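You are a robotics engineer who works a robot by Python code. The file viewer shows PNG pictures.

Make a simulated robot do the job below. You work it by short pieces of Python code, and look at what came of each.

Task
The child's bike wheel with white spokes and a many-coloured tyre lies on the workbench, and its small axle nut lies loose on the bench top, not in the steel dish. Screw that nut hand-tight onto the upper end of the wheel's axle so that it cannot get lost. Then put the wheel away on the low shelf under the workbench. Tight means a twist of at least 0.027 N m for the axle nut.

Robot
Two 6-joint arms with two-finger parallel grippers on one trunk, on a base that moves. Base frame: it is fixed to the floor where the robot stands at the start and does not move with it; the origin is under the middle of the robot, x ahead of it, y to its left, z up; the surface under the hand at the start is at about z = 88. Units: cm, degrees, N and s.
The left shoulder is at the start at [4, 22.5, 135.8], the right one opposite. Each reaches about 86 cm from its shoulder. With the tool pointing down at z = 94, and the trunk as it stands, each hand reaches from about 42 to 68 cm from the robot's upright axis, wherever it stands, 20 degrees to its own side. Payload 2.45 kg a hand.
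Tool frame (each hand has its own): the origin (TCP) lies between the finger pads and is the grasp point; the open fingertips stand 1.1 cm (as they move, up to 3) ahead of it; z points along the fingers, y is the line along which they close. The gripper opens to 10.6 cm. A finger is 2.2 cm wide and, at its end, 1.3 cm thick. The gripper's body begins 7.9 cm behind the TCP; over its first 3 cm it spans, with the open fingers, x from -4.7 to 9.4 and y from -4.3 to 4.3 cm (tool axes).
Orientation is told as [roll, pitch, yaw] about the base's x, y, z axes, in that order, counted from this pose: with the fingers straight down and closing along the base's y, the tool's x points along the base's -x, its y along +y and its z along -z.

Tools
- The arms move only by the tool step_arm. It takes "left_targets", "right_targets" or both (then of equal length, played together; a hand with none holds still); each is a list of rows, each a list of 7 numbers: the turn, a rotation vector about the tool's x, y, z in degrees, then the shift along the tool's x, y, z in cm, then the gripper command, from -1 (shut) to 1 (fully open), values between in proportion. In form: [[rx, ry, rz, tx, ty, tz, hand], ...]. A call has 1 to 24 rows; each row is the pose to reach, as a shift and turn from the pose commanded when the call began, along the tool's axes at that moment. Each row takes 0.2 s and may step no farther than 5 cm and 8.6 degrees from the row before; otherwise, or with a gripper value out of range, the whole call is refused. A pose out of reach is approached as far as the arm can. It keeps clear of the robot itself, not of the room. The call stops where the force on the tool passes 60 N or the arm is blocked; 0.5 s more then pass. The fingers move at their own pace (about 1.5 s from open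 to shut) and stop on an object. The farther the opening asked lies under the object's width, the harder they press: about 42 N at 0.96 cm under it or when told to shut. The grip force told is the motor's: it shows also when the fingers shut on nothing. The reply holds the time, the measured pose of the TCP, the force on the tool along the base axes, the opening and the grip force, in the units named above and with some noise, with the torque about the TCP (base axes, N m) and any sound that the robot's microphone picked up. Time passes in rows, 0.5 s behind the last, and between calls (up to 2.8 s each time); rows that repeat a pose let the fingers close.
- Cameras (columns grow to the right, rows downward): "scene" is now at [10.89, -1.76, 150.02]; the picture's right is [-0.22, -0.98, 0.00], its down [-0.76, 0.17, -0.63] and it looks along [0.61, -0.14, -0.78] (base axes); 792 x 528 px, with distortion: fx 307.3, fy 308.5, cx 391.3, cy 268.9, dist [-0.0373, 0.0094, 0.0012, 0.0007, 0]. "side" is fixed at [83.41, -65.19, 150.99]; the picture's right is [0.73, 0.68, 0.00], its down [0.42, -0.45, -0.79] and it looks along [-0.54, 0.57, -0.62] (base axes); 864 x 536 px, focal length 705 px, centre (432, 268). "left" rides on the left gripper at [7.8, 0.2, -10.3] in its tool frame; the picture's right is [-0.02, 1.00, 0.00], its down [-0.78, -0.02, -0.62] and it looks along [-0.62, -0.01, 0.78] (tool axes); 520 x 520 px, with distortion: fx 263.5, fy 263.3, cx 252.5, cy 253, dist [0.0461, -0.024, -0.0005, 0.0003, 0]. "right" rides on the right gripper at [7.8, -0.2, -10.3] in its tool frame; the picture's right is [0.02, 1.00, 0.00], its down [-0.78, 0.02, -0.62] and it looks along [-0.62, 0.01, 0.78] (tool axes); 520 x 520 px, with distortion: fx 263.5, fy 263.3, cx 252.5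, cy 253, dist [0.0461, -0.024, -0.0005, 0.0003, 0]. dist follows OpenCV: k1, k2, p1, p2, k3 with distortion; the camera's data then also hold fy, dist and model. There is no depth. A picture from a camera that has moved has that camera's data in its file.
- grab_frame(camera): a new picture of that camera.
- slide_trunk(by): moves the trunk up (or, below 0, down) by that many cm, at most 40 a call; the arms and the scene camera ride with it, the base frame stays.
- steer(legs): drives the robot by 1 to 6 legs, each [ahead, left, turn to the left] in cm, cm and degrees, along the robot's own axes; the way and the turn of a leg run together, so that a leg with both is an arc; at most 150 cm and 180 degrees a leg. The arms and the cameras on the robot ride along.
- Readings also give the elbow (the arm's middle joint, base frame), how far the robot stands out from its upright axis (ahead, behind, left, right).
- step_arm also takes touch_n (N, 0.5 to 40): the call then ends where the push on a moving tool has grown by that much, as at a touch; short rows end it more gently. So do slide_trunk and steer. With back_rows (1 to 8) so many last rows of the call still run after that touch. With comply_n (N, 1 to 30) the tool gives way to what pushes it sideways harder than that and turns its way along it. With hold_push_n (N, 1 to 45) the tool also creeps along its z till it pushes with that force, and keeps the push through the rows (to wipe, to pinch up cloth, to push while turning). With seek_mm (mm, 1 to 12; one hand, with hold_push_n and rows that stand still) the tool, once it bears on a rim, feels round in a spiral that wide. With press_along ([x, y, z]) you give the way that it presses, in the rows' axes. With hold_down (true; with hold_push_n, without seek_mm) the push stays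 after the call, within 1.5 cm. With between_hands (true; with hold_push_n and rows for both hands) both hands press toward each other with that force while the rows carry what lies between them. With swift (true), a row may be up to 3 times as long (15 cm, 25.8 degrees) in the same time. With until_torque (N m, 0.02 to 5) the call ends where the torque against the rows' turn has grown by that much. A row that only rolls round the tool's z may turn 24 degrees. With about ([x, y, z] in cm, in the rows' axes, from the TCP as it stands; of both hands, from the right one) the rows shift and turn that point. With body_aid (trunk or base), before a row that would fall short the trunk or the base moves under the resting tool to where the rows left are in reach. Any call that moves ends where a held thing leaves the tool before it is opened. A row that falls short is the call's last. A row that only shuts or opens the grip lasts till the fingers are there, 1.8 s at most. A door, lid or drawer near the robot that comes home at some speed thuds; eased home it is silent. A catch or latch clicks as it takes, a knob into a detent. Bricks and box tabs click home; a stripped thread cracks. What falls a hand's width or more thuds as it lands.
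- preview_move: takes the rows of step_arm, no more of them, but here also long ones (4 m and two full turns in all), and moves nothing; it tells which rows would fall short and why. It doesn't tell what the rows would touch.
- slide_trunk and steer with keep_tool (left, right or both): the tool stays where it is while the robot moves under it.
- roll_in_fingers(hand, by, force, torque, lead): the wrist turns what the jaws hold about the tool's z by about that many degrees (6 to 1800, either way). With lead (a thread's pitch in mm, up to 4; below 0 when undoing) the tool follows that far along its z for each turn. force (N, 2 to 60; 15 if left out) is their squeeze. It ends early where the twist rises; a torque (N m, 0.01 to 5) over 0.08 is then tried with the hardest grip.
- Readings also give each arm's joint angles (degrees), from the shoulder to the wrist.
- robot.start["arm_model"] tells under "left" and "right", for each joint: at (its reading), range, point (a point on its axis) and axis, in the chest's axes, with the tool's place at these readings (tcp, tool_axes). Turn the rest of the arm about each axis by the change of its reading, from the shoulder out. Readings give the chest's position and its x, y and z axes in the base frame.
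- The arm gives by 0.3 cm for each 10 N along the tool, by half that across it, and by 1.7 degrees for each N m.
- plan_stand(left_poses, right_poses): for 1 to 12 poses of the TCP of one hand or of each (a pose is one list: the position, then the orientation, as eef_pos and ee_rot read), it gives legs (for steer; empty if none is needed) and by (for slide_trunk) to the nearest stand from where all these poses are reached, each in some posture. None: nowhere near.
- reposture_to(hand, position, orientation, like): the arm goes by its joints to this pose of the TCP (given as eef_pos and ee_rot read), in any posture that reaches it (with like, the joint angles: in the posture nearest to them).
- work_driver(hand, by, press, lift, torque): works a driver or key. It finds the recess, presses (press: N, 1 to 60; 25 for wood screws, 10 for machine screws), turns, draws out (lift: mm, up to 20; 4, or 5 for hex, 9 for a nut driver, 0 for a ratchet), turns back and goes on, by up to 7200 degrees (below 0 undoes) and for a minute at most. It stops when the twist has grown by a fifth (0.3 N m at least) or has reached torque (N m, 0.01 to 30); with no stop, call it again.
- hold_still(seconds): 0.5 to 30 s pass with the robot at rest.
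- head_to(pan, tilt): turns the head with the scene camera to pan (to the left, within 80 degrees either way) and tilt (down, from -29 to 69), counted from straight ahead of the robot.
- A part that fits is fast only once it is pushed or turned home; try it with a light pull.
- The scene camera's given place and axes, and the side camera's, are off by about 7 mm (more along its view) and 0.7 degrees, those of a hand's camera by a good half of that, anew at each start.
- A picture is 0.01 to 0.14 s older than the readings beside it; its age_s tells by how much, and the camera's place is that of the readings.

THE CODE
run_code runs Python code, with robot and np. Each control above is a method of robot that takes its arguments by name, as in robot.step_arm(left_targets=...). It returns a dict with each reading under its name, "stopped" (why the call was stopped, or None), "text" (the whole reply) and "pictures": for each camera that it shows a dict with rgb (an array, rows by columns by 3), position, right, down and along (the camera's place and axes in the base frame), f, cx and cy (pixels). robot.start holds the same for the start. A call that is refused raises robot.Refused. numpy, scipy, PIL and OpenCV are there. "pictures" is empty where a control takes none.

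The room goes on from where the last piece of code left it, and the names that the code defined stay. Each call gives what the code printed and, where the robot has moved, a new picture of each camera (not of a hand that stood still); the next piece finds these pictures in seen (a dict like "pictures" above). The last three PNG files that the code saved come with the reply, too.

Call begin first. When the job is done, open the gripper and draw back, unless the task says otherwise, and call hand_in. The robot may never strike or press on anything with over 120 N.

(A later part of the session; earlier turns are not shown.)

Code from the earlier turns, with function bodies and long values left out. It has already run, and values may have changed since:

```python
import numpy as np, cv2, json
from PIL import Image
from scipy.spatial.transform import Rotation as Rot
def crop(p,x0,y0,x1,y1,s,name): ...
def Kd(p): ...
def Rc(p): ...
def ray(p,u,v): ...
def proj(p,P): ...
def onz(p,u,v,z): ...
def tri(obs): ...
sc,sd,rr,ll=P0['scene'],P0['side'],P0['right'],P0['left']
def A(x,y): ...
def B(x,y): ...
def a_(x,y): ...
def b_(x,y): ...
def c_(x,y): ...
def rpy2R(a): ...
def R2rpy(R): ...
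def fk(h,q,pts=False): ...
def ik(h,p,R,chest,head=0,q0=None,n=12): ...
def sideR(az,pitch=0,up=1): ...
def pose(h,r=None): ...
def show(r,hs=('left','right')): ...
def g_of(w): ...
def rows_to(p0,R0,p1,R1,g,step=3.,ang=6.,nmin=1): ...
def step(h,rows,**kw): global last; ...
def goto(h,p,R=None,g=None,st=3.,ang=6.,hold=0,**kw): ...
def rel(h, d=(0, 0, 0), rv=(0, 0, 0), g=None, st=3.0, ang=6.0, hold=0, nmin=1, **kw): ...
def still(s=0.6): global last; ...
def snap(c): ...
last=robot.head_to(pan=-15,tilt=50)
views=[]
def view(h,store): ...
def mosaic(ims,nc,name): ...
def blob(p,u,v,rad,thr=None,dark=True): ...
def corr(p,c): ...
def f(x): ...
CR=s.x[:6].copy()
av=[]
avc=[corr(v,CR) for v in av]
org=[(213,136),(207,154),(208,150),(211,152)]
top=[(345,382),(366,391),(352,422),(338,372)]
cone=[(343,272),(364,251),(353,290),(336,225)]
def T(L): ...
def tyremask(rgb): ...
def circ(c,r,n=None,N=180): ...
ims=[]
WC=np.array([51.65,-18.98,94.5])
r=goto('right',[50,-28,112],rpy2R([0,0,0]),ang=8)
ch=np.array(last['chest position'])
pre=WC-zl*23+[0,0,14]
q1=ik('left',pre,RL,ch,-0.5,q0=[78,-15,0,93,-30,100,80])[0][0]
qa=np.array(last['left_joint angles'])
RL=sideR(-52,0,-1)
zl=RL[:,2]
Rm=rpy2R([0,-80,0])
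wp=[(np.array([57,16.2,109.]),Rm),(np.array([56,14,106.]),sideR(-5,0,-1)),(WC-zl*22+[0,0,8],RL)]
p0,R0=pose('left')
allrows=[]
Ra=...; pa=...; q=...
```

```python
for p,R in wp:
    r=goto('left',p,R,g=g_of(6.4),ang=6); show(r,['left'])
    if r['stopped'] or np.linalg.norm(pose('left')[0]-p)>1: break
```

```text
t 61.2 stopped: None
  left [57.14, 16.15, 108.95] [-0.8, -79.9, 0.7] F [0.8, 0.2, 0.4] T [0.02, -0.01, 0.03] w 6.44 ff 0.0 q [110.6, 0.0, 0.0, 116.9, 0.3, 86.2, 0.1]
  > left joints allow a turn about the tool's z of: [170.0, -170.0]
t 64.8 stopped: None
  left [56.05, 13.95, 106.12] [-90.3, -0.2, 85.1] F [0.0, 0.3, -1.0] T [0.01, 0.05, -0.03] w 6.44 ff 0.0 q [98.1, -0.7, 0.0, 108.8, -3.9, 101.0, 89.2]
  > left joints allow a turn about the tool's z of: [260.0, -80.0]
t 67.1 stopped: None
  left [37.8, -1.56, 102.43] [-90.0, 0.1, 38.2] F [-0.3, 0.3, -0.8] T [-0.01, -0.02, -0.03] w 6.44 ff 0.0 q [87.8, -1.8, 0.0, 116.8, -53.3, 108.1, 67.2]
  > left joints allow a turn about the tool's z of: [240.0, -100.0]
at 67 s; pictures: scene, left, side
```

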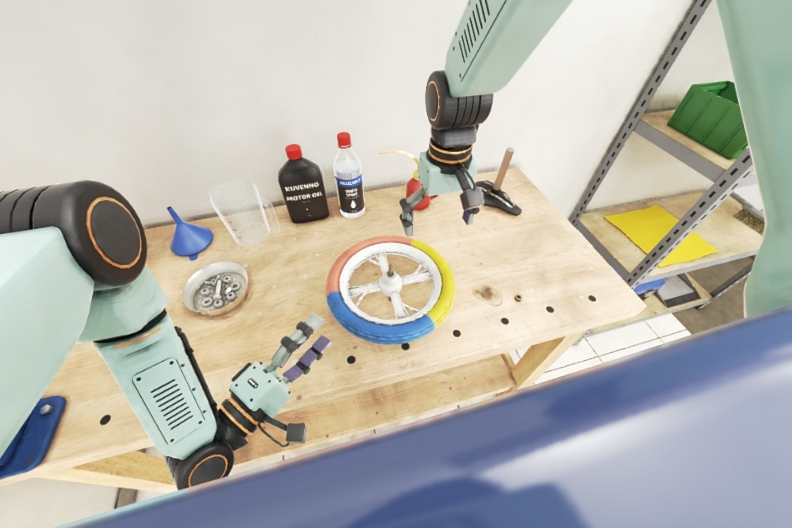

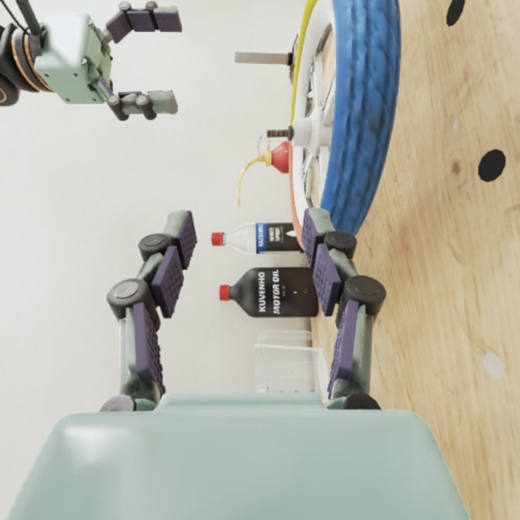

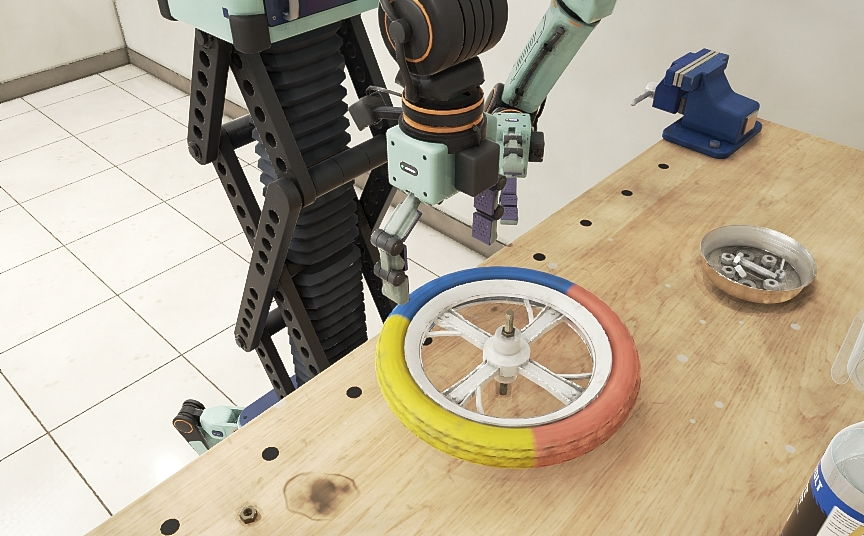

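```python
r=goto('left',WC-zl*21.5,RL,st=1.0,touch_n=4); show(r,['left'])
lv=[]; p=view('left',lv)
im=cv2.resize(p['rgb'],None,fx=2,fy=2,interpolation=cv2.INTER_CUBIC)
for r_,z,col in [(12.9,96.7,(255,0,0)),(12.9,92.3,(255,0,0)),(15,94.5,(0,160,0))]:
    for u,v in proj(p,circ([51.65,-18.98,z],r_)):
        if abs(u)<2000 and abs(v)<2000: cv2.circle(im,(int(u*2+.5),int(v*2+.5)),1,col,-1)
for z in (88.3,98.17,100.74):
    u,v=proj(p,[51.65,-18.98,z]); cv2.circle(im,(int(u*2+.5),int(v*2+.5)),2,(255,0,255),-1)
Image.fromarray(im).save('a.png')
```

```text
t 70.8 stopped: None
  left [38.54, -2.07, 94.63] [-90.1, 0.1, 38.1] F [0.1, 0.5, -0.1] T [-0.04, 0.01, 0.03] w 6.44 ff 0.0 q [75.2, -2.3, 0.0, 99.5, -51.8, 105.1, 70.8]
  > left joints allow a turn about the tool's z of: [240.0, -100.0]
at 71 s; pictures: scene, left, side, a.png
```

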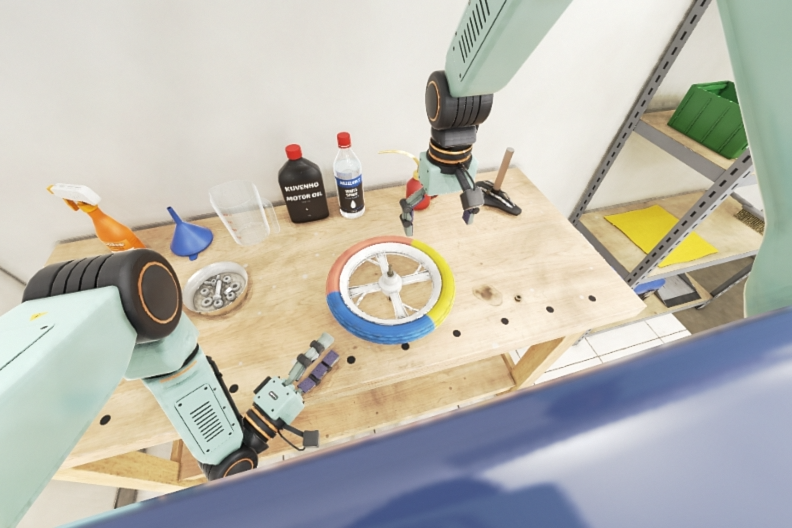

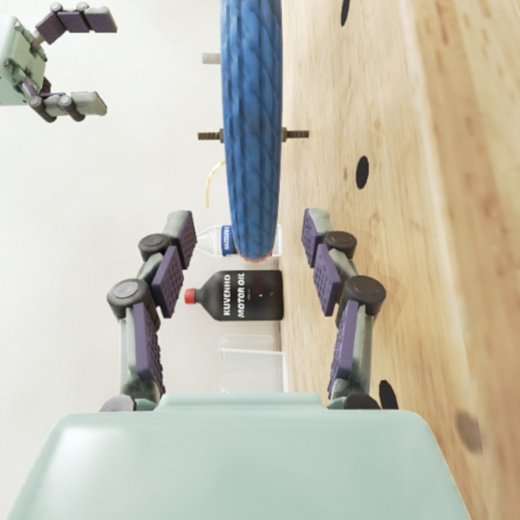

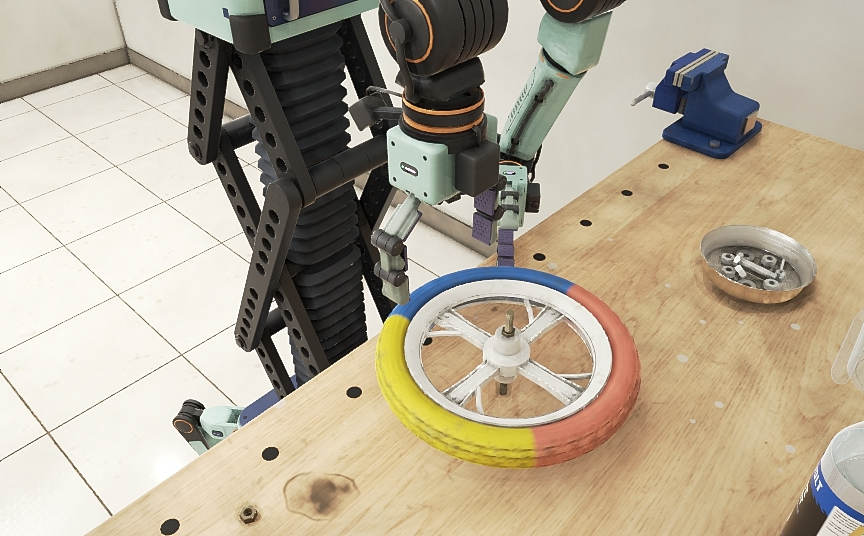

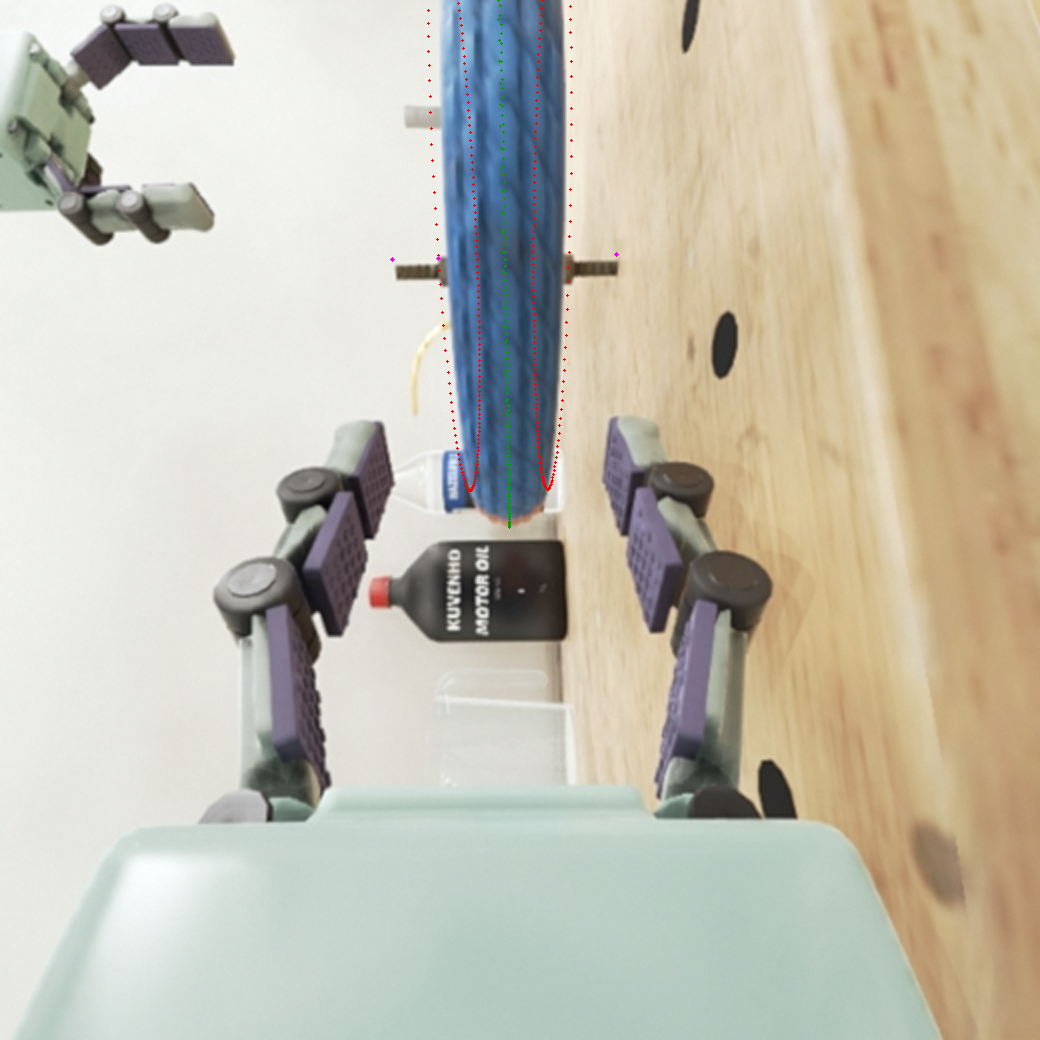

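```python
r=goto('left',WC-zl*12.9,RL,st=0.7,touch_n=3); show(r,['left'])
p=view('left',lv); print(p['tcp'],p['position'])
crop(p,130,90,380,340,4,'a.png')
print(proj(p,[p['tcp']+p['R']@np.array([1.1,y,1.7]) for y in (-3.2,0,3.2)]))
print(proj(p,[WC-zl*12.9+[0,0,z] for z in (-2,0,2)]))
```

```text
t 75.2 stopped: None
  left [43.79, -9.0, 94.51] [-90.0, 0.1, 37.6] F [0.3, 1.0, -0.2] T [0.03, -0.02, 0.0] w 6.44 ff 0.1 q [77.1, -13.0, 0.0, 90.4, -39.8, 98.2, 79.6]
  > left joints allow a turn about the tool's z of: [250.0, -90.0]
[43.79 -9.   94.51] [31.41 -5.33 94.35]
[[189.902 205.019]
 [252.167 203.998]
 [314.902 202.718]]
[[294.176 243.284]
 [252.79  244.004]
 [211.592 244.694]]
at 76 s; pictures: scene, left, side, a.png
```

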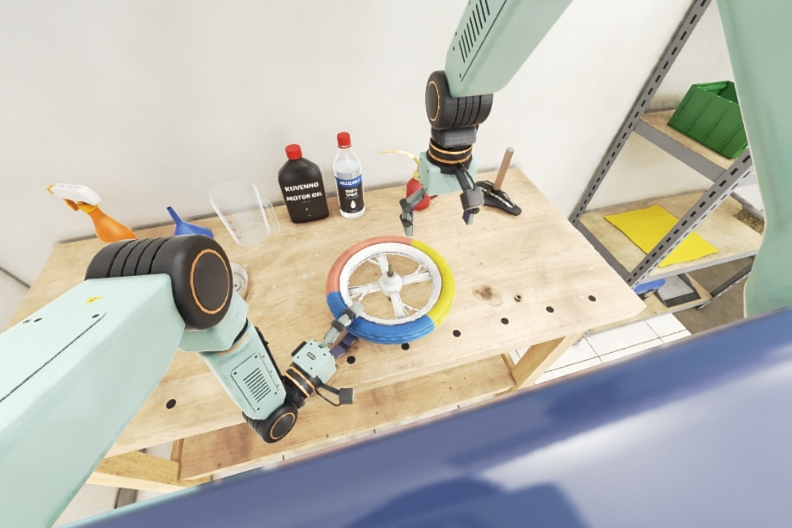

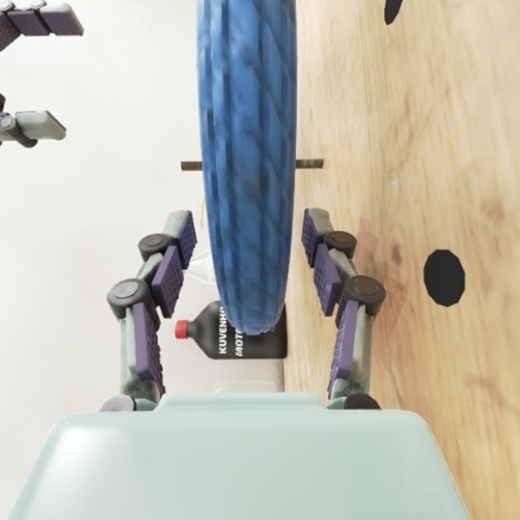

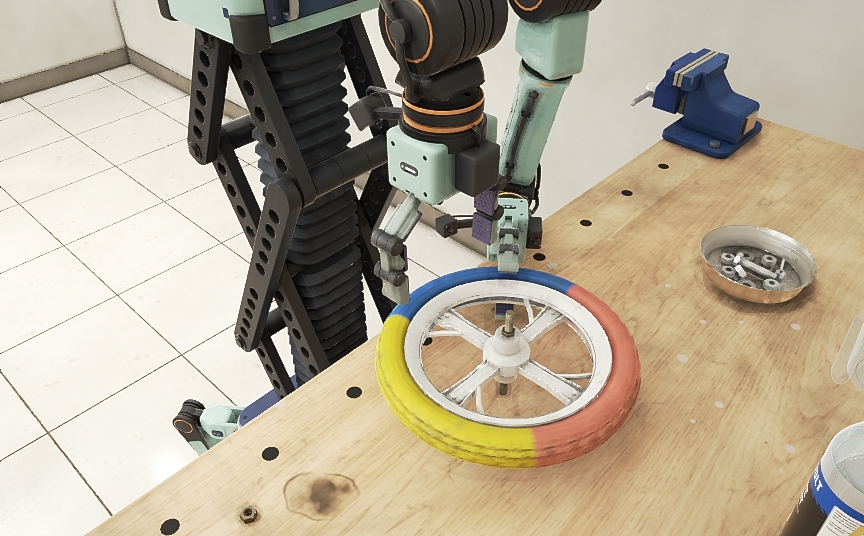

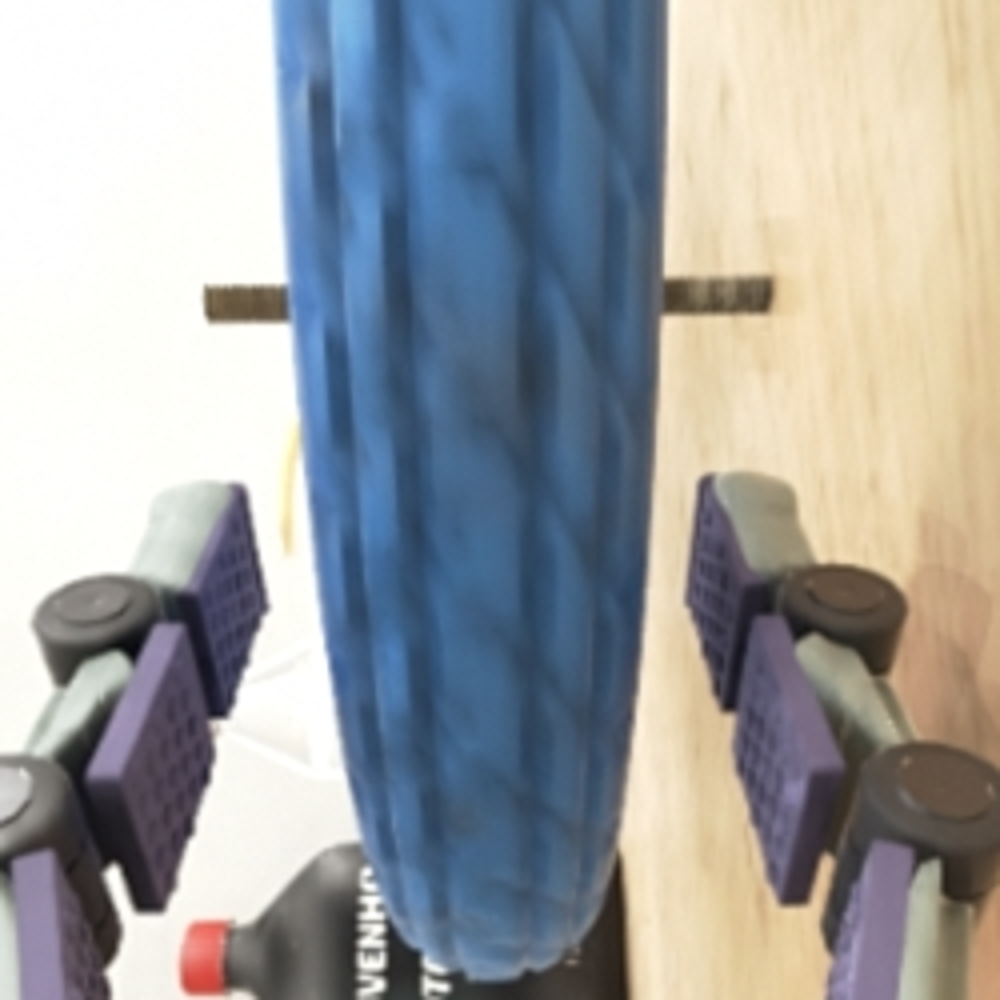

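```python
rows=[[0,0,0,0,0,0,g_of(w)] for w in (5.6,5.0,4.6,4.25,3.9,3.55,3.2,2.8)]+[[0,0,0,0,0,0,g_of(2.0)]]*3
r=step('left',rows); show(r,['left'])
r=still(1.0); show(r,['left'])
p=view('left',lv); crop(p,130,90,380,340,4,'a.png')
```

```text
t 78.8 stopped: None
  left [43.88, -9.09, 94.41] [-90.0, 0.1, 37.6] F [1.9, -2.5, 0.0] T [-0.02, 0.01, -0.02] w 4.16 ff 39.8 q [77.0, -13.0, 0.0, 90.2, -39.8, 98.1, 79.6]
  > left joints allow a turn about the tool's z of: [250.0, -90.0]
t 79.8 stopped: None
  left [43.9, -9.09, 94.41] [-90.0, 0.0, 37.6] F [2.1, -2.1, -0.3] T [-0.02, 0.03, -0.08] w 4.16 ff 39.3 q [77.0, -13.0, 0.0, 90.2, -39.9, 98.1, 79.7]
at 80 s; pictures: scene, left, side, a.png
```

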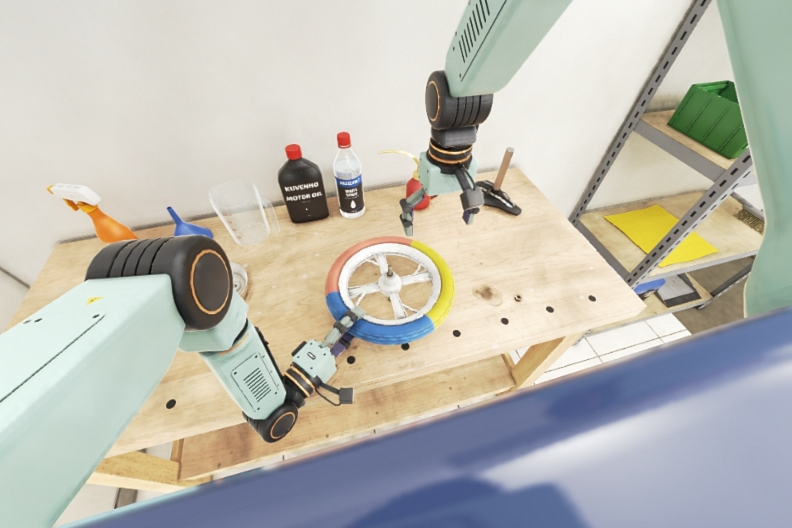

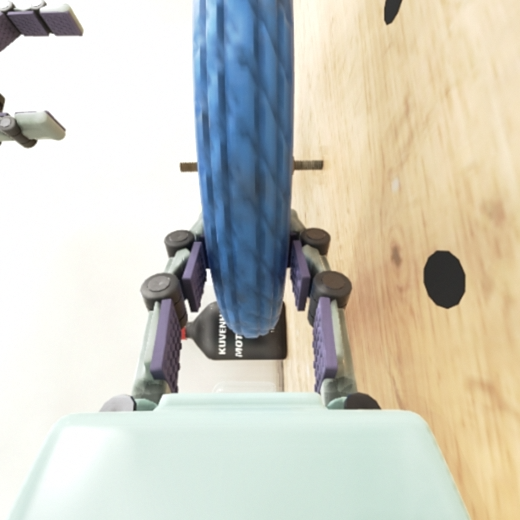

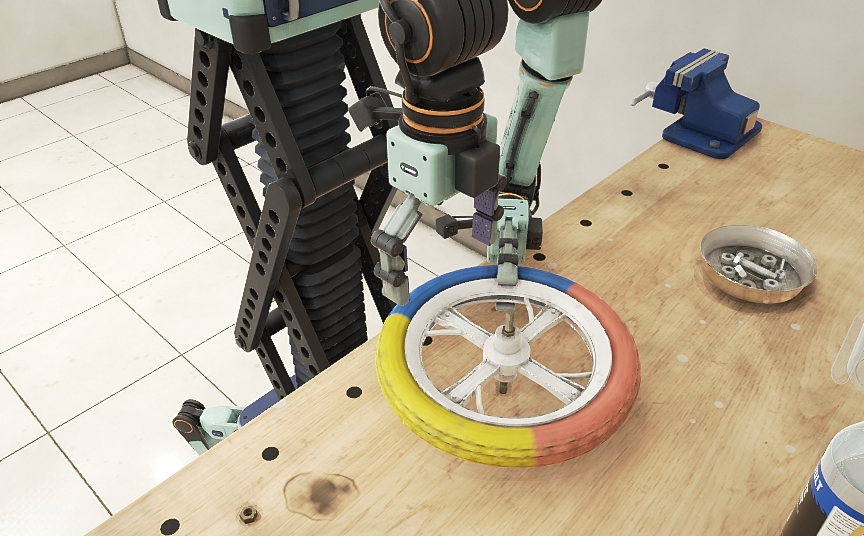

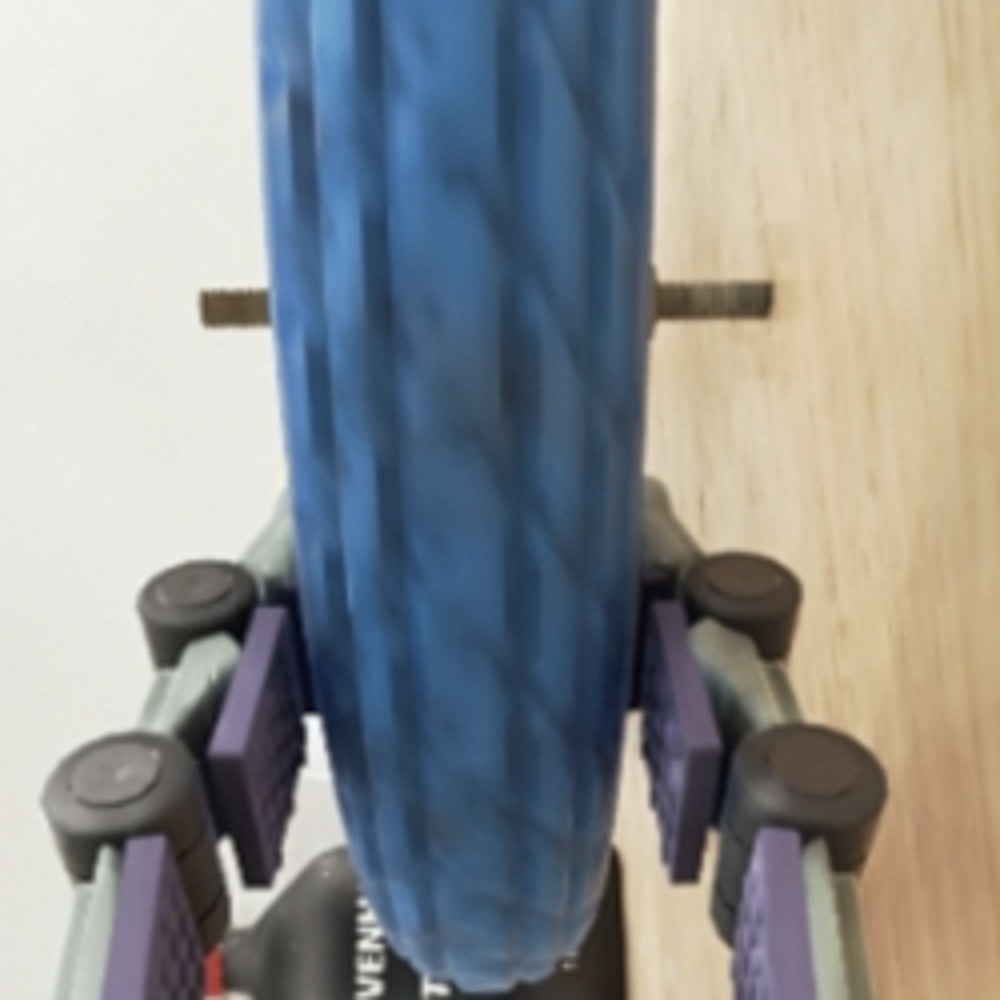

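```python
av2=[]
for yaw,z in [(0,103.5),(85,103.5),(0,103.5),(-85,103.5)]:
    if not av2: goto('right',[51.65,-19.0,108],rpy2R([0,0,0]))
    r=goto('right',[51.65,-19.0,z],rpy2R([0,0,yaw]),ang=8); show(r,['right']); view('right',av2)
    if r['stopped']: break
ims=[];org=[]
for v in av2:
    c=proj(corr(v,CR),[51.65,-19.0,99.5]); u0,v0=int(c[0]),int(c[1]); org.append((u0-40,v0-40))
    ims.append(np.array(Image.fromarray(v['rgb'][v0-40:v0+40,u0-40:u0+40]).resize((640,640),Image.BICUBIC)))
mosaic(ims,2,'b.png'); print(org); show(last,['left'])
```

```text
t 82.7 stopped: None
  right [51.63, -19.13, 103.67] [0.1, 0.3, -0.2] F [0.6, -0.1, -0.6] T [0.01, 0.01, -0.01] w 10.6 ff 0.0 q [122.9, -16.1, 0.0, 90.4, 16.5, -32.8, -0.6]
  > right joints allow a turn about the tool's z of: [170.0, -170.0]
t 86.2 stopped: None
  right [51.7, -19.12, 103.13] [-0.1, 0.0, 85.4] F [-0.8, -1.2, -0.1] T [0.01, -0.03, -0.02] w 10.6 ff 0.0 q [122.6, -16.3, 0.0, 90.6, 16.6, -32.0, -86.0]
  > right joints allow a turn about the tool's z of: [260.0, -80.0]
t 89.5 stopped: None
  right [51.46, -18.84, 103.6] [-0.1, 0.0, 0.1] F [-0.1, 0.4, 0.0] T [0.03, -0.03, -0.05] w 10.6 ff 0.1 q [123.3, -16.8, 0.0, 90.9, 17.1, -32.5, -0.8]
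  > right joints allow a turn about the tool's z of: [170.0, -170.0]
t 92.8 stopped: None
  right [51.68, -19.08, 103.53] [-0.1, 0.1, -85.2] F [-0.2, 0.7, -0.5] T [0.01, -0.02, 0.01] w 10.6 ff 0.0 q [123.0, -16.4, 0.0, 90.4, 16.5, -32.6, 84.7]
  > right joints allow a turn about the tool's z of: [80.0, -250.0]
[(213, 164), (209, 166), (208, 166), (210, 162)]
t 93.4 stopped: None
  left [43.87, -9.04, 94.42] [-90.0, 0.1, 37.6] F [1.4, -1.2, 0.1] T [0.01, 0.01, -0.03] w 4.16 ff 39.9 q [77.0, -13.0, 0.0, 90.3, -39.8, 98.1, 79.6]
at 93 s; pictures: scene, right, side, b.png
```

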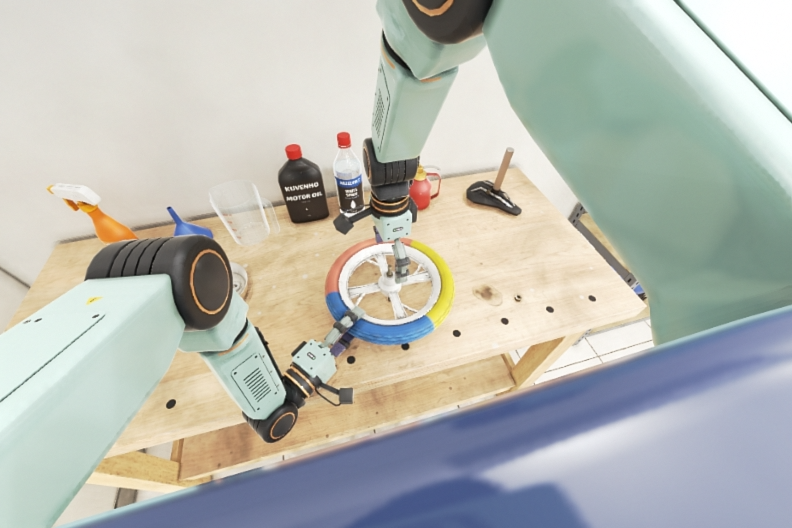

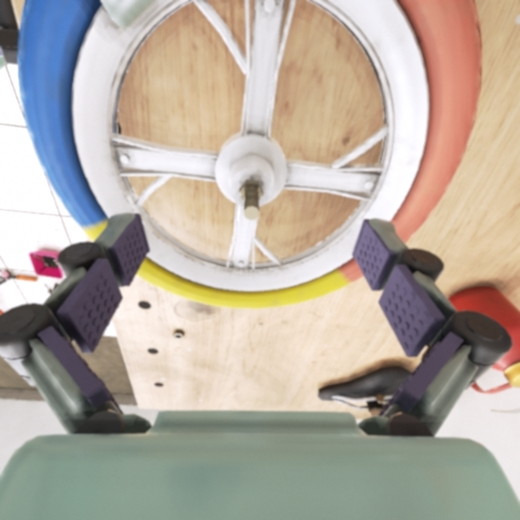

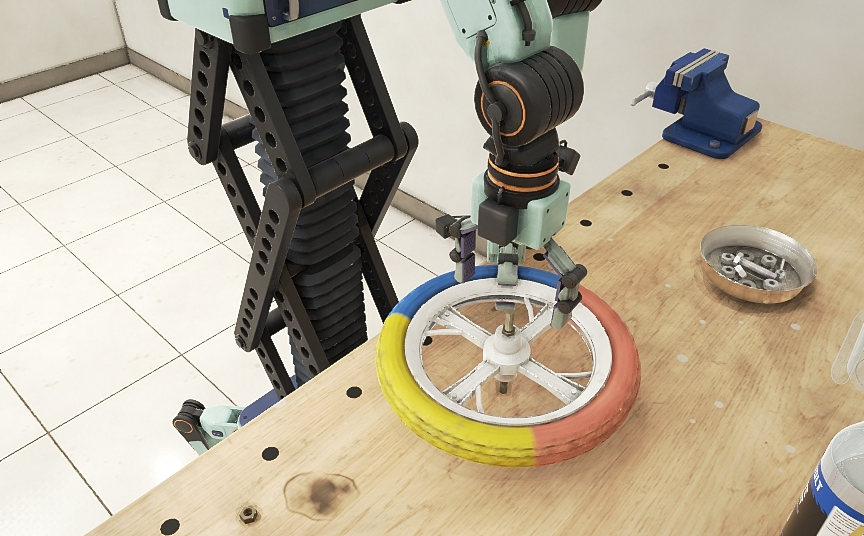

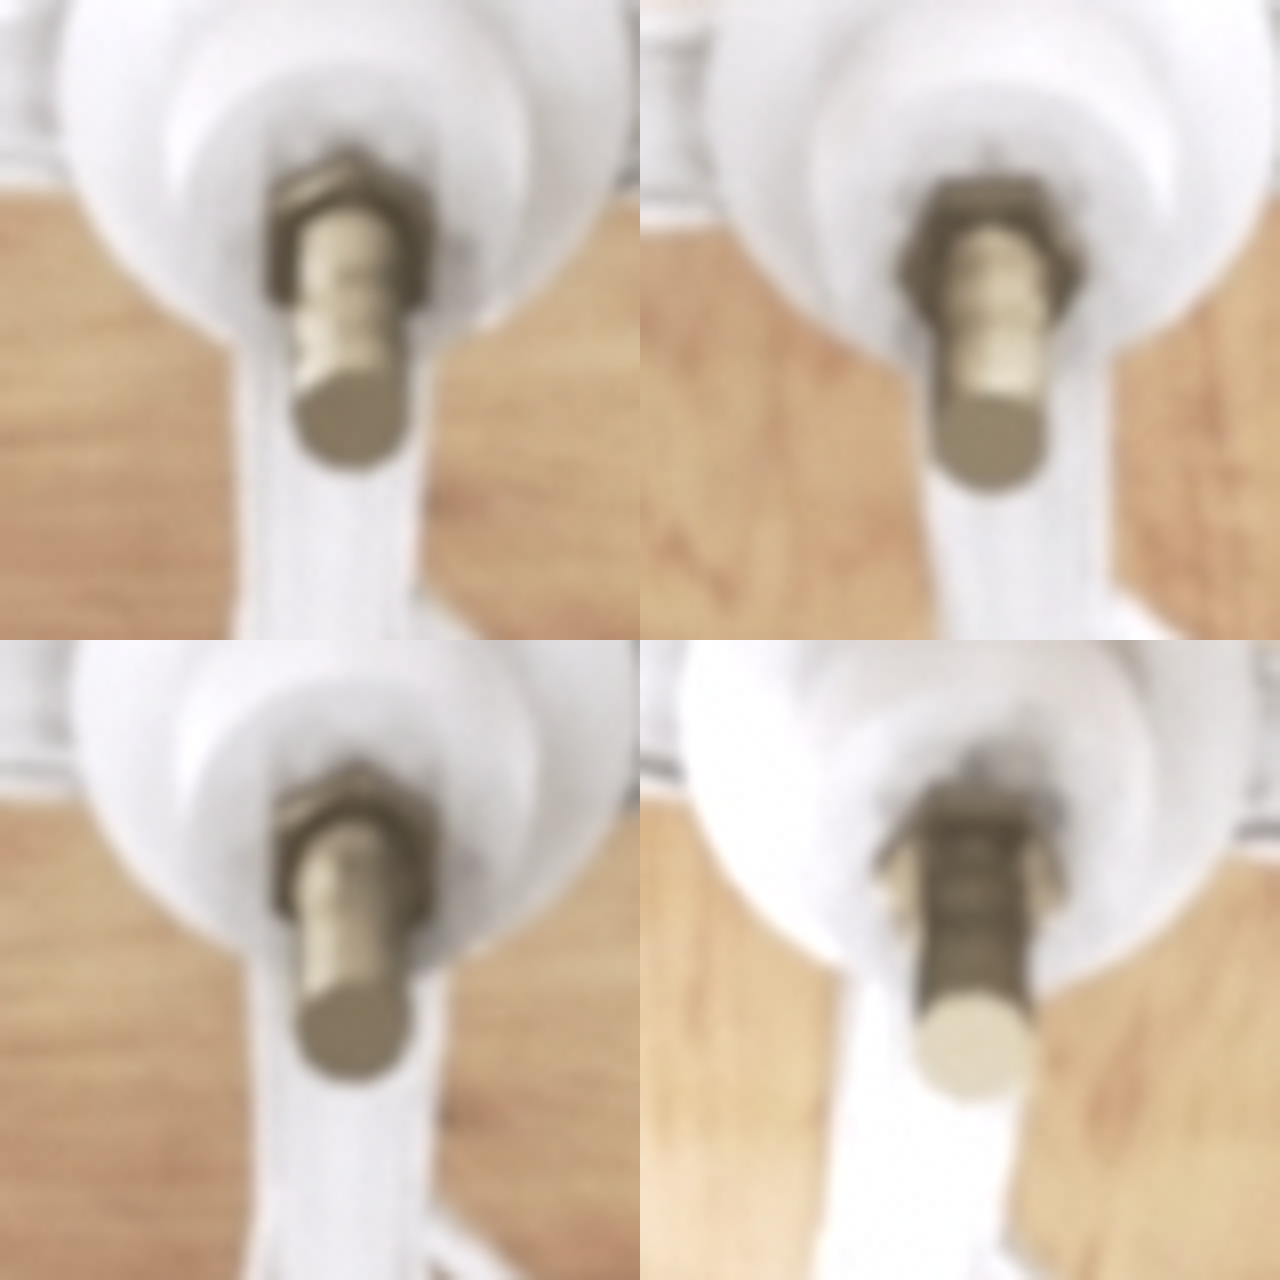

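```python
avc=[corr(v,CR) for v in av2]
top=[(352,417),(349,441),(354,390),(333,406)]
cone=[(351,250),(352,269),(356,227),(331,250)]
print(T(top),T(cone)); AX=T(top)[0]
r=goto('right',[50,-22,108],rpy2R([0,0,-40]),ang=8)
r=goto('right',[43.2,-48.94,106],rpy2R([0,0,0]),g=g_of(2.6),ang=8)
r=goto('right',[43.2,-48.94,93],rpy2R([0,0,0]),st=2,hold=1); show(r,['right'])
nv=[]; p=view('right',nv); crop(p,170,130,340,300,6,'a.png')
```

```text
(array([ 51.56, -18.83, 100.86]), [0.05, 0.05, 0.11, 0.1]) (array([ 51.52, -18.84,  98.3 ]), [0.04, 0.05, 0.11, 0.13])
t 99.5 stopped: None
  right [43.45, -48.96, 92.97] [-0.2, 0.2, 0.4] F [-0.3, -0.5, -0.3] T [-0.02, 0.02, 0.0] w 2.65 ff 0.0 q [112.8, 35.8, 0.0, 92.1, -39.7, -21.3, 3.4]
  > right joints allow a turn about the tool's z of: [170.0, -170.0]
at 100 s; pictures: scene, right, side, a.png
```

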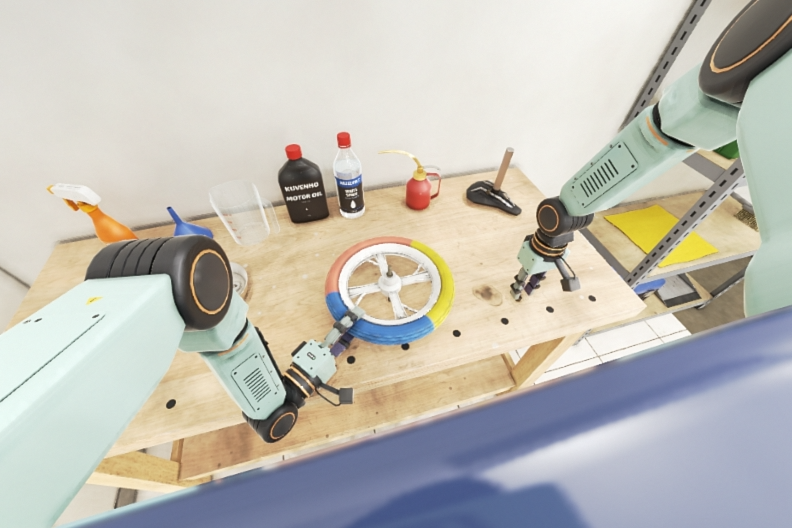

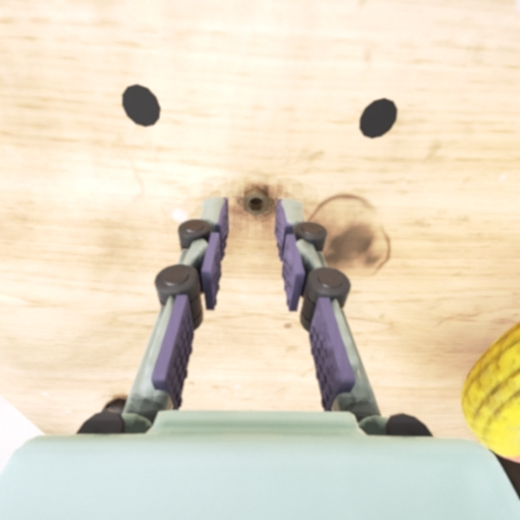

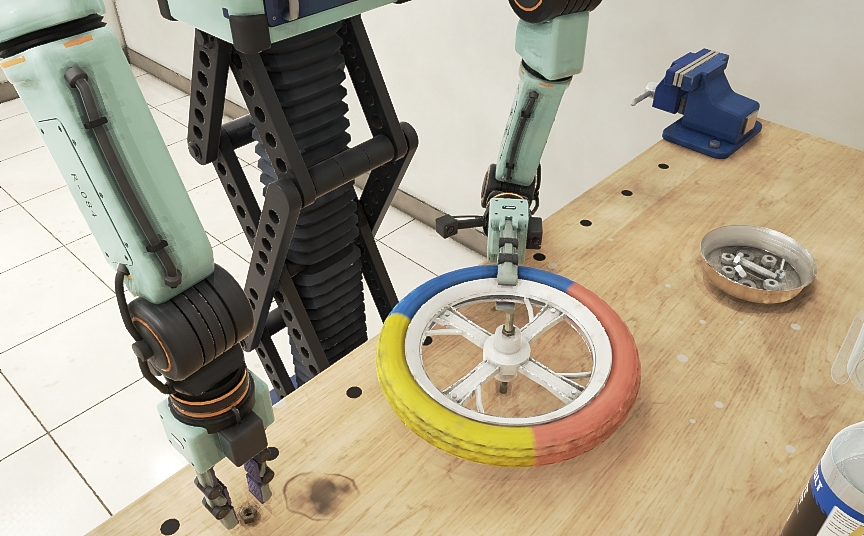

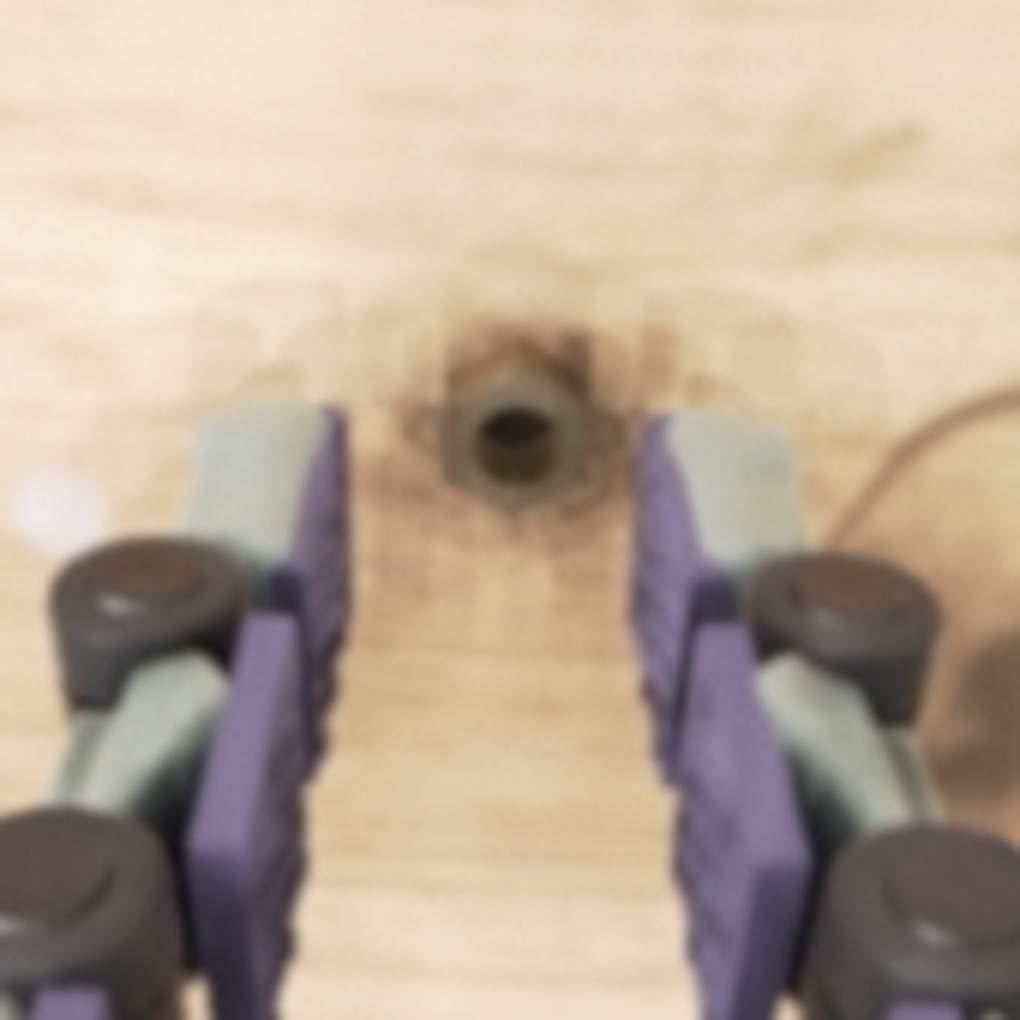

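```python
# mean camera mount in the tool frame (as given), used to get a second reading of the TCP
allv=views+av+av2+nv
camT=np.mean([v['R'].T@(v['position']-v['tcp']) for v in allv],0)
RcT=Rot.from_matrix([v['R'].T@Rc(v) for v in allv]).mean().as_matrix(); print(camT)
def toolcam():
    q=dict(allv[0]); q['position']=camT; q['right'],q['down'],q['along']=RcT.T; return corr(q,CR)
TC=toolcam()
def tcp2(p):
    R=Rc(p)@RcT.T; return p['position']-R@camT,R
print('finger mid pred',proj(TC,[[1.1,y,2.2] for y in (-1.32,0,1.32)]))
pc=corr(p,CR); n=onz(pc,170+518/6-.5,130+444/6-.5,89.12); t2,R2=tcp2(p); print(n,t2,p['tcp'],R2rpy(R2))
d=n-t2; d[2]=0
r=rel('right',d+[0,0,-1.2],rv=[0.1,-0.1,-0.4],hold=1); show(r,['right'])
r=rel('right',[0,0,-2.0],st=0.1,touch_n=2.5); show(r,['right'])
p=view('right',nv); crop(p,170,130,340,300,6,'a.png'); show(last,['right']); print(tcp2(p)[0])
```

```text
[  7.809  -0.174 -10.349]
finger mid pred [[226.63  201.201]
 [251.842 201.668]
 [276.978 202.09 ]]
[ 43.258 -48.968  89.12 ] [ 43.364 -49.212  93.054] [ 43.45 -48.94  92.97] [-0.264  0.189  0.383]
t 100.7 stopped: None
  right [43.28, -48.83, 91.87] [-0.3, 0.2, -0.2] F [-1.1, 0.6, -0.8] T [0.0, 0.05, 0.02] w 2.65 ff 0.0 q [110.5, 34.7, 0.0, 91.2, -37.4, -19.7, 2.7]
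  > right joints allow a turn about the tool's z of: [170.0, -170.0]
t 103.2 stopped: stopped in row 10 (right hand): the force on the tool changed by as much as was asked; the commanded pose now lies on the row's line, as far along as the tool got
  right [43.15, -48.79, 90.95] [-0.2, 0.2, -0.2] F [-0.1, -0.2, 0.3] T [0.01, 0.0, -0.02] w 2.65 ff 0.6 q [109.0, 34.1, 0.0, 90.4, -35.4, -18.9, 1.1]
  > right joints allow a turn about the tool's z of: [170.0, -170.0]
  > stopped in row 10 (right hand): the force on the tool changed by as much as was asked; the commanded pose now lies on the row's line, as far along as the tool got
t 103.8 stopped: None
  right [43.09, -48.83, 91.15] [-0.3, 0.2, -0.2] F [0.6, 1.0, 0.6] T [-0.01, 0.0, 0.0] w 2.65 ff 0.1 q [109.1, 34.2, 0.0, 90.6, -35.9, -18.8, 1.6]
[ 43.087 -48.843  91.128]
at 104 s; pictures: scene, right, side, a.png
```

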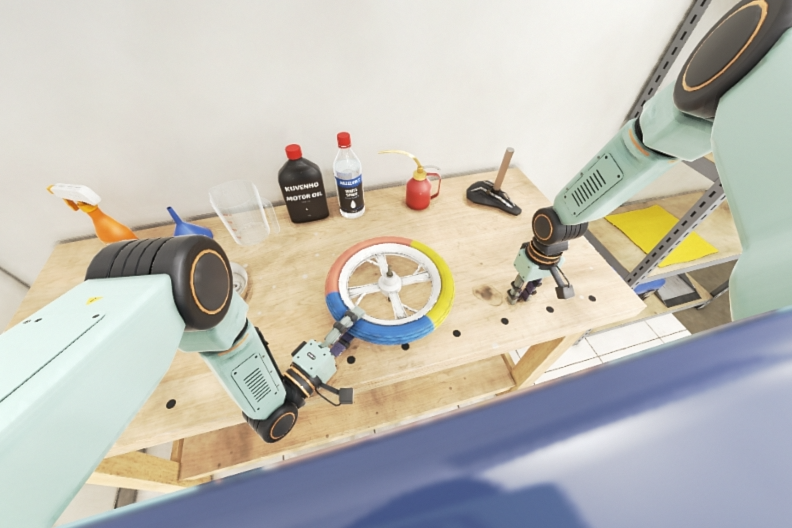

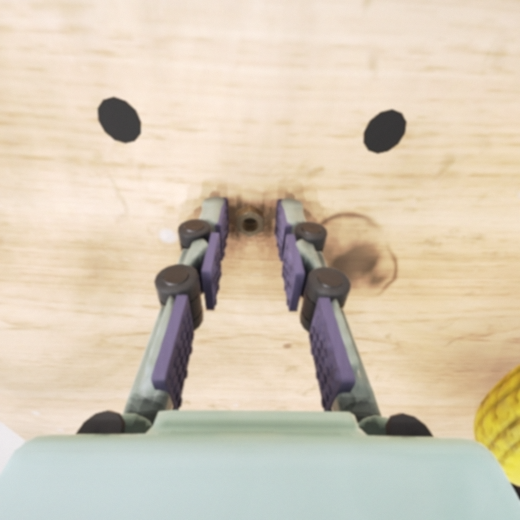

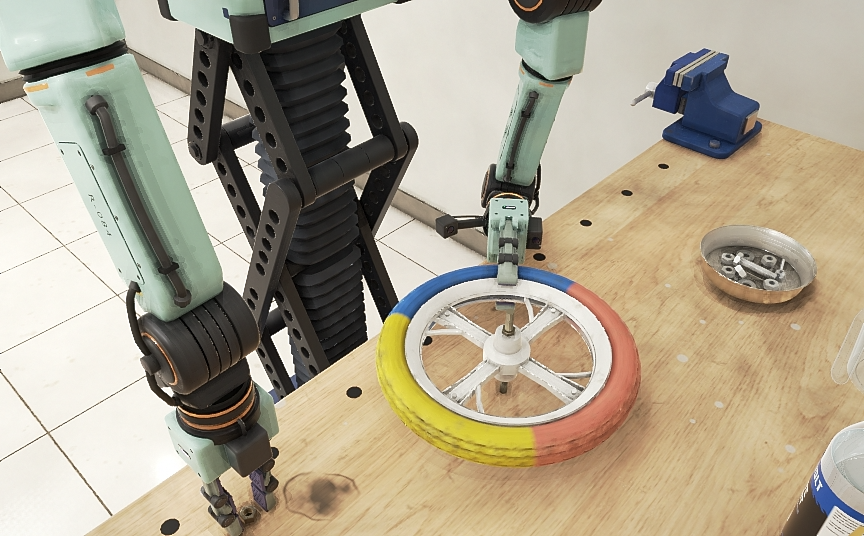

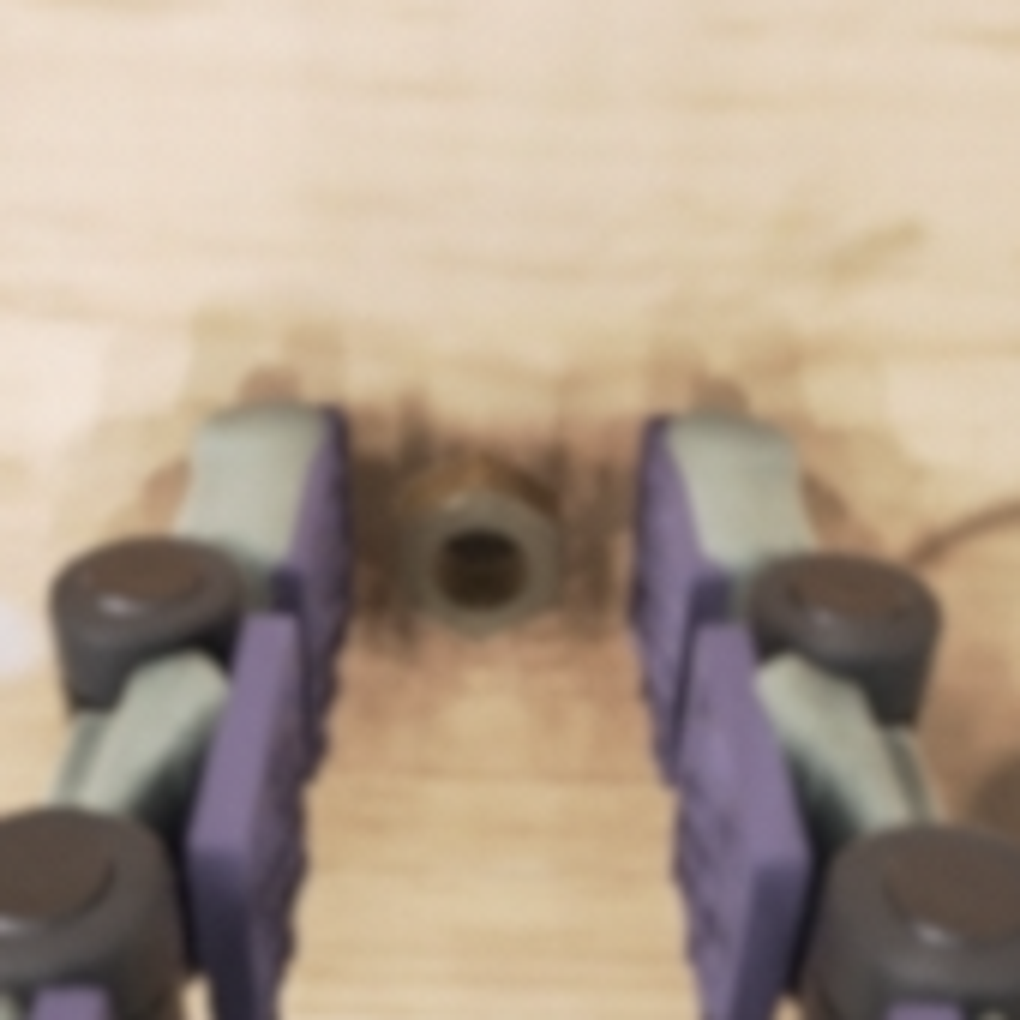

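```python
def settle(h='right',s=1.0,pic=True):
    r=still(s); p=snap(h); p['tcp'],p['R']=pose(h,r); return r,p
for k in range(7):
    rel('right',[0,0,-0.1]); r,p=settle(); print(r['right_eef_pos'],tcp2(p)[0].round(2),r['right_wrist_force'],r['right_finger_force'])
    if r['right_wrist_force'][2]>3: break
crop(p,170,130,340,300,6,'a.png')
```

```text
[43.09, -48.84, 91.14] [ 43.09 -48.85  91.11] [-0.2, -0.5, 2.9] 0.0
[43.09, -48.84, 91.13] [ 43.09 -48.85  91.11] [-0.2, -0.6, 5.0] 0.0
at 107 s; pictures: scene, side, a.png
```

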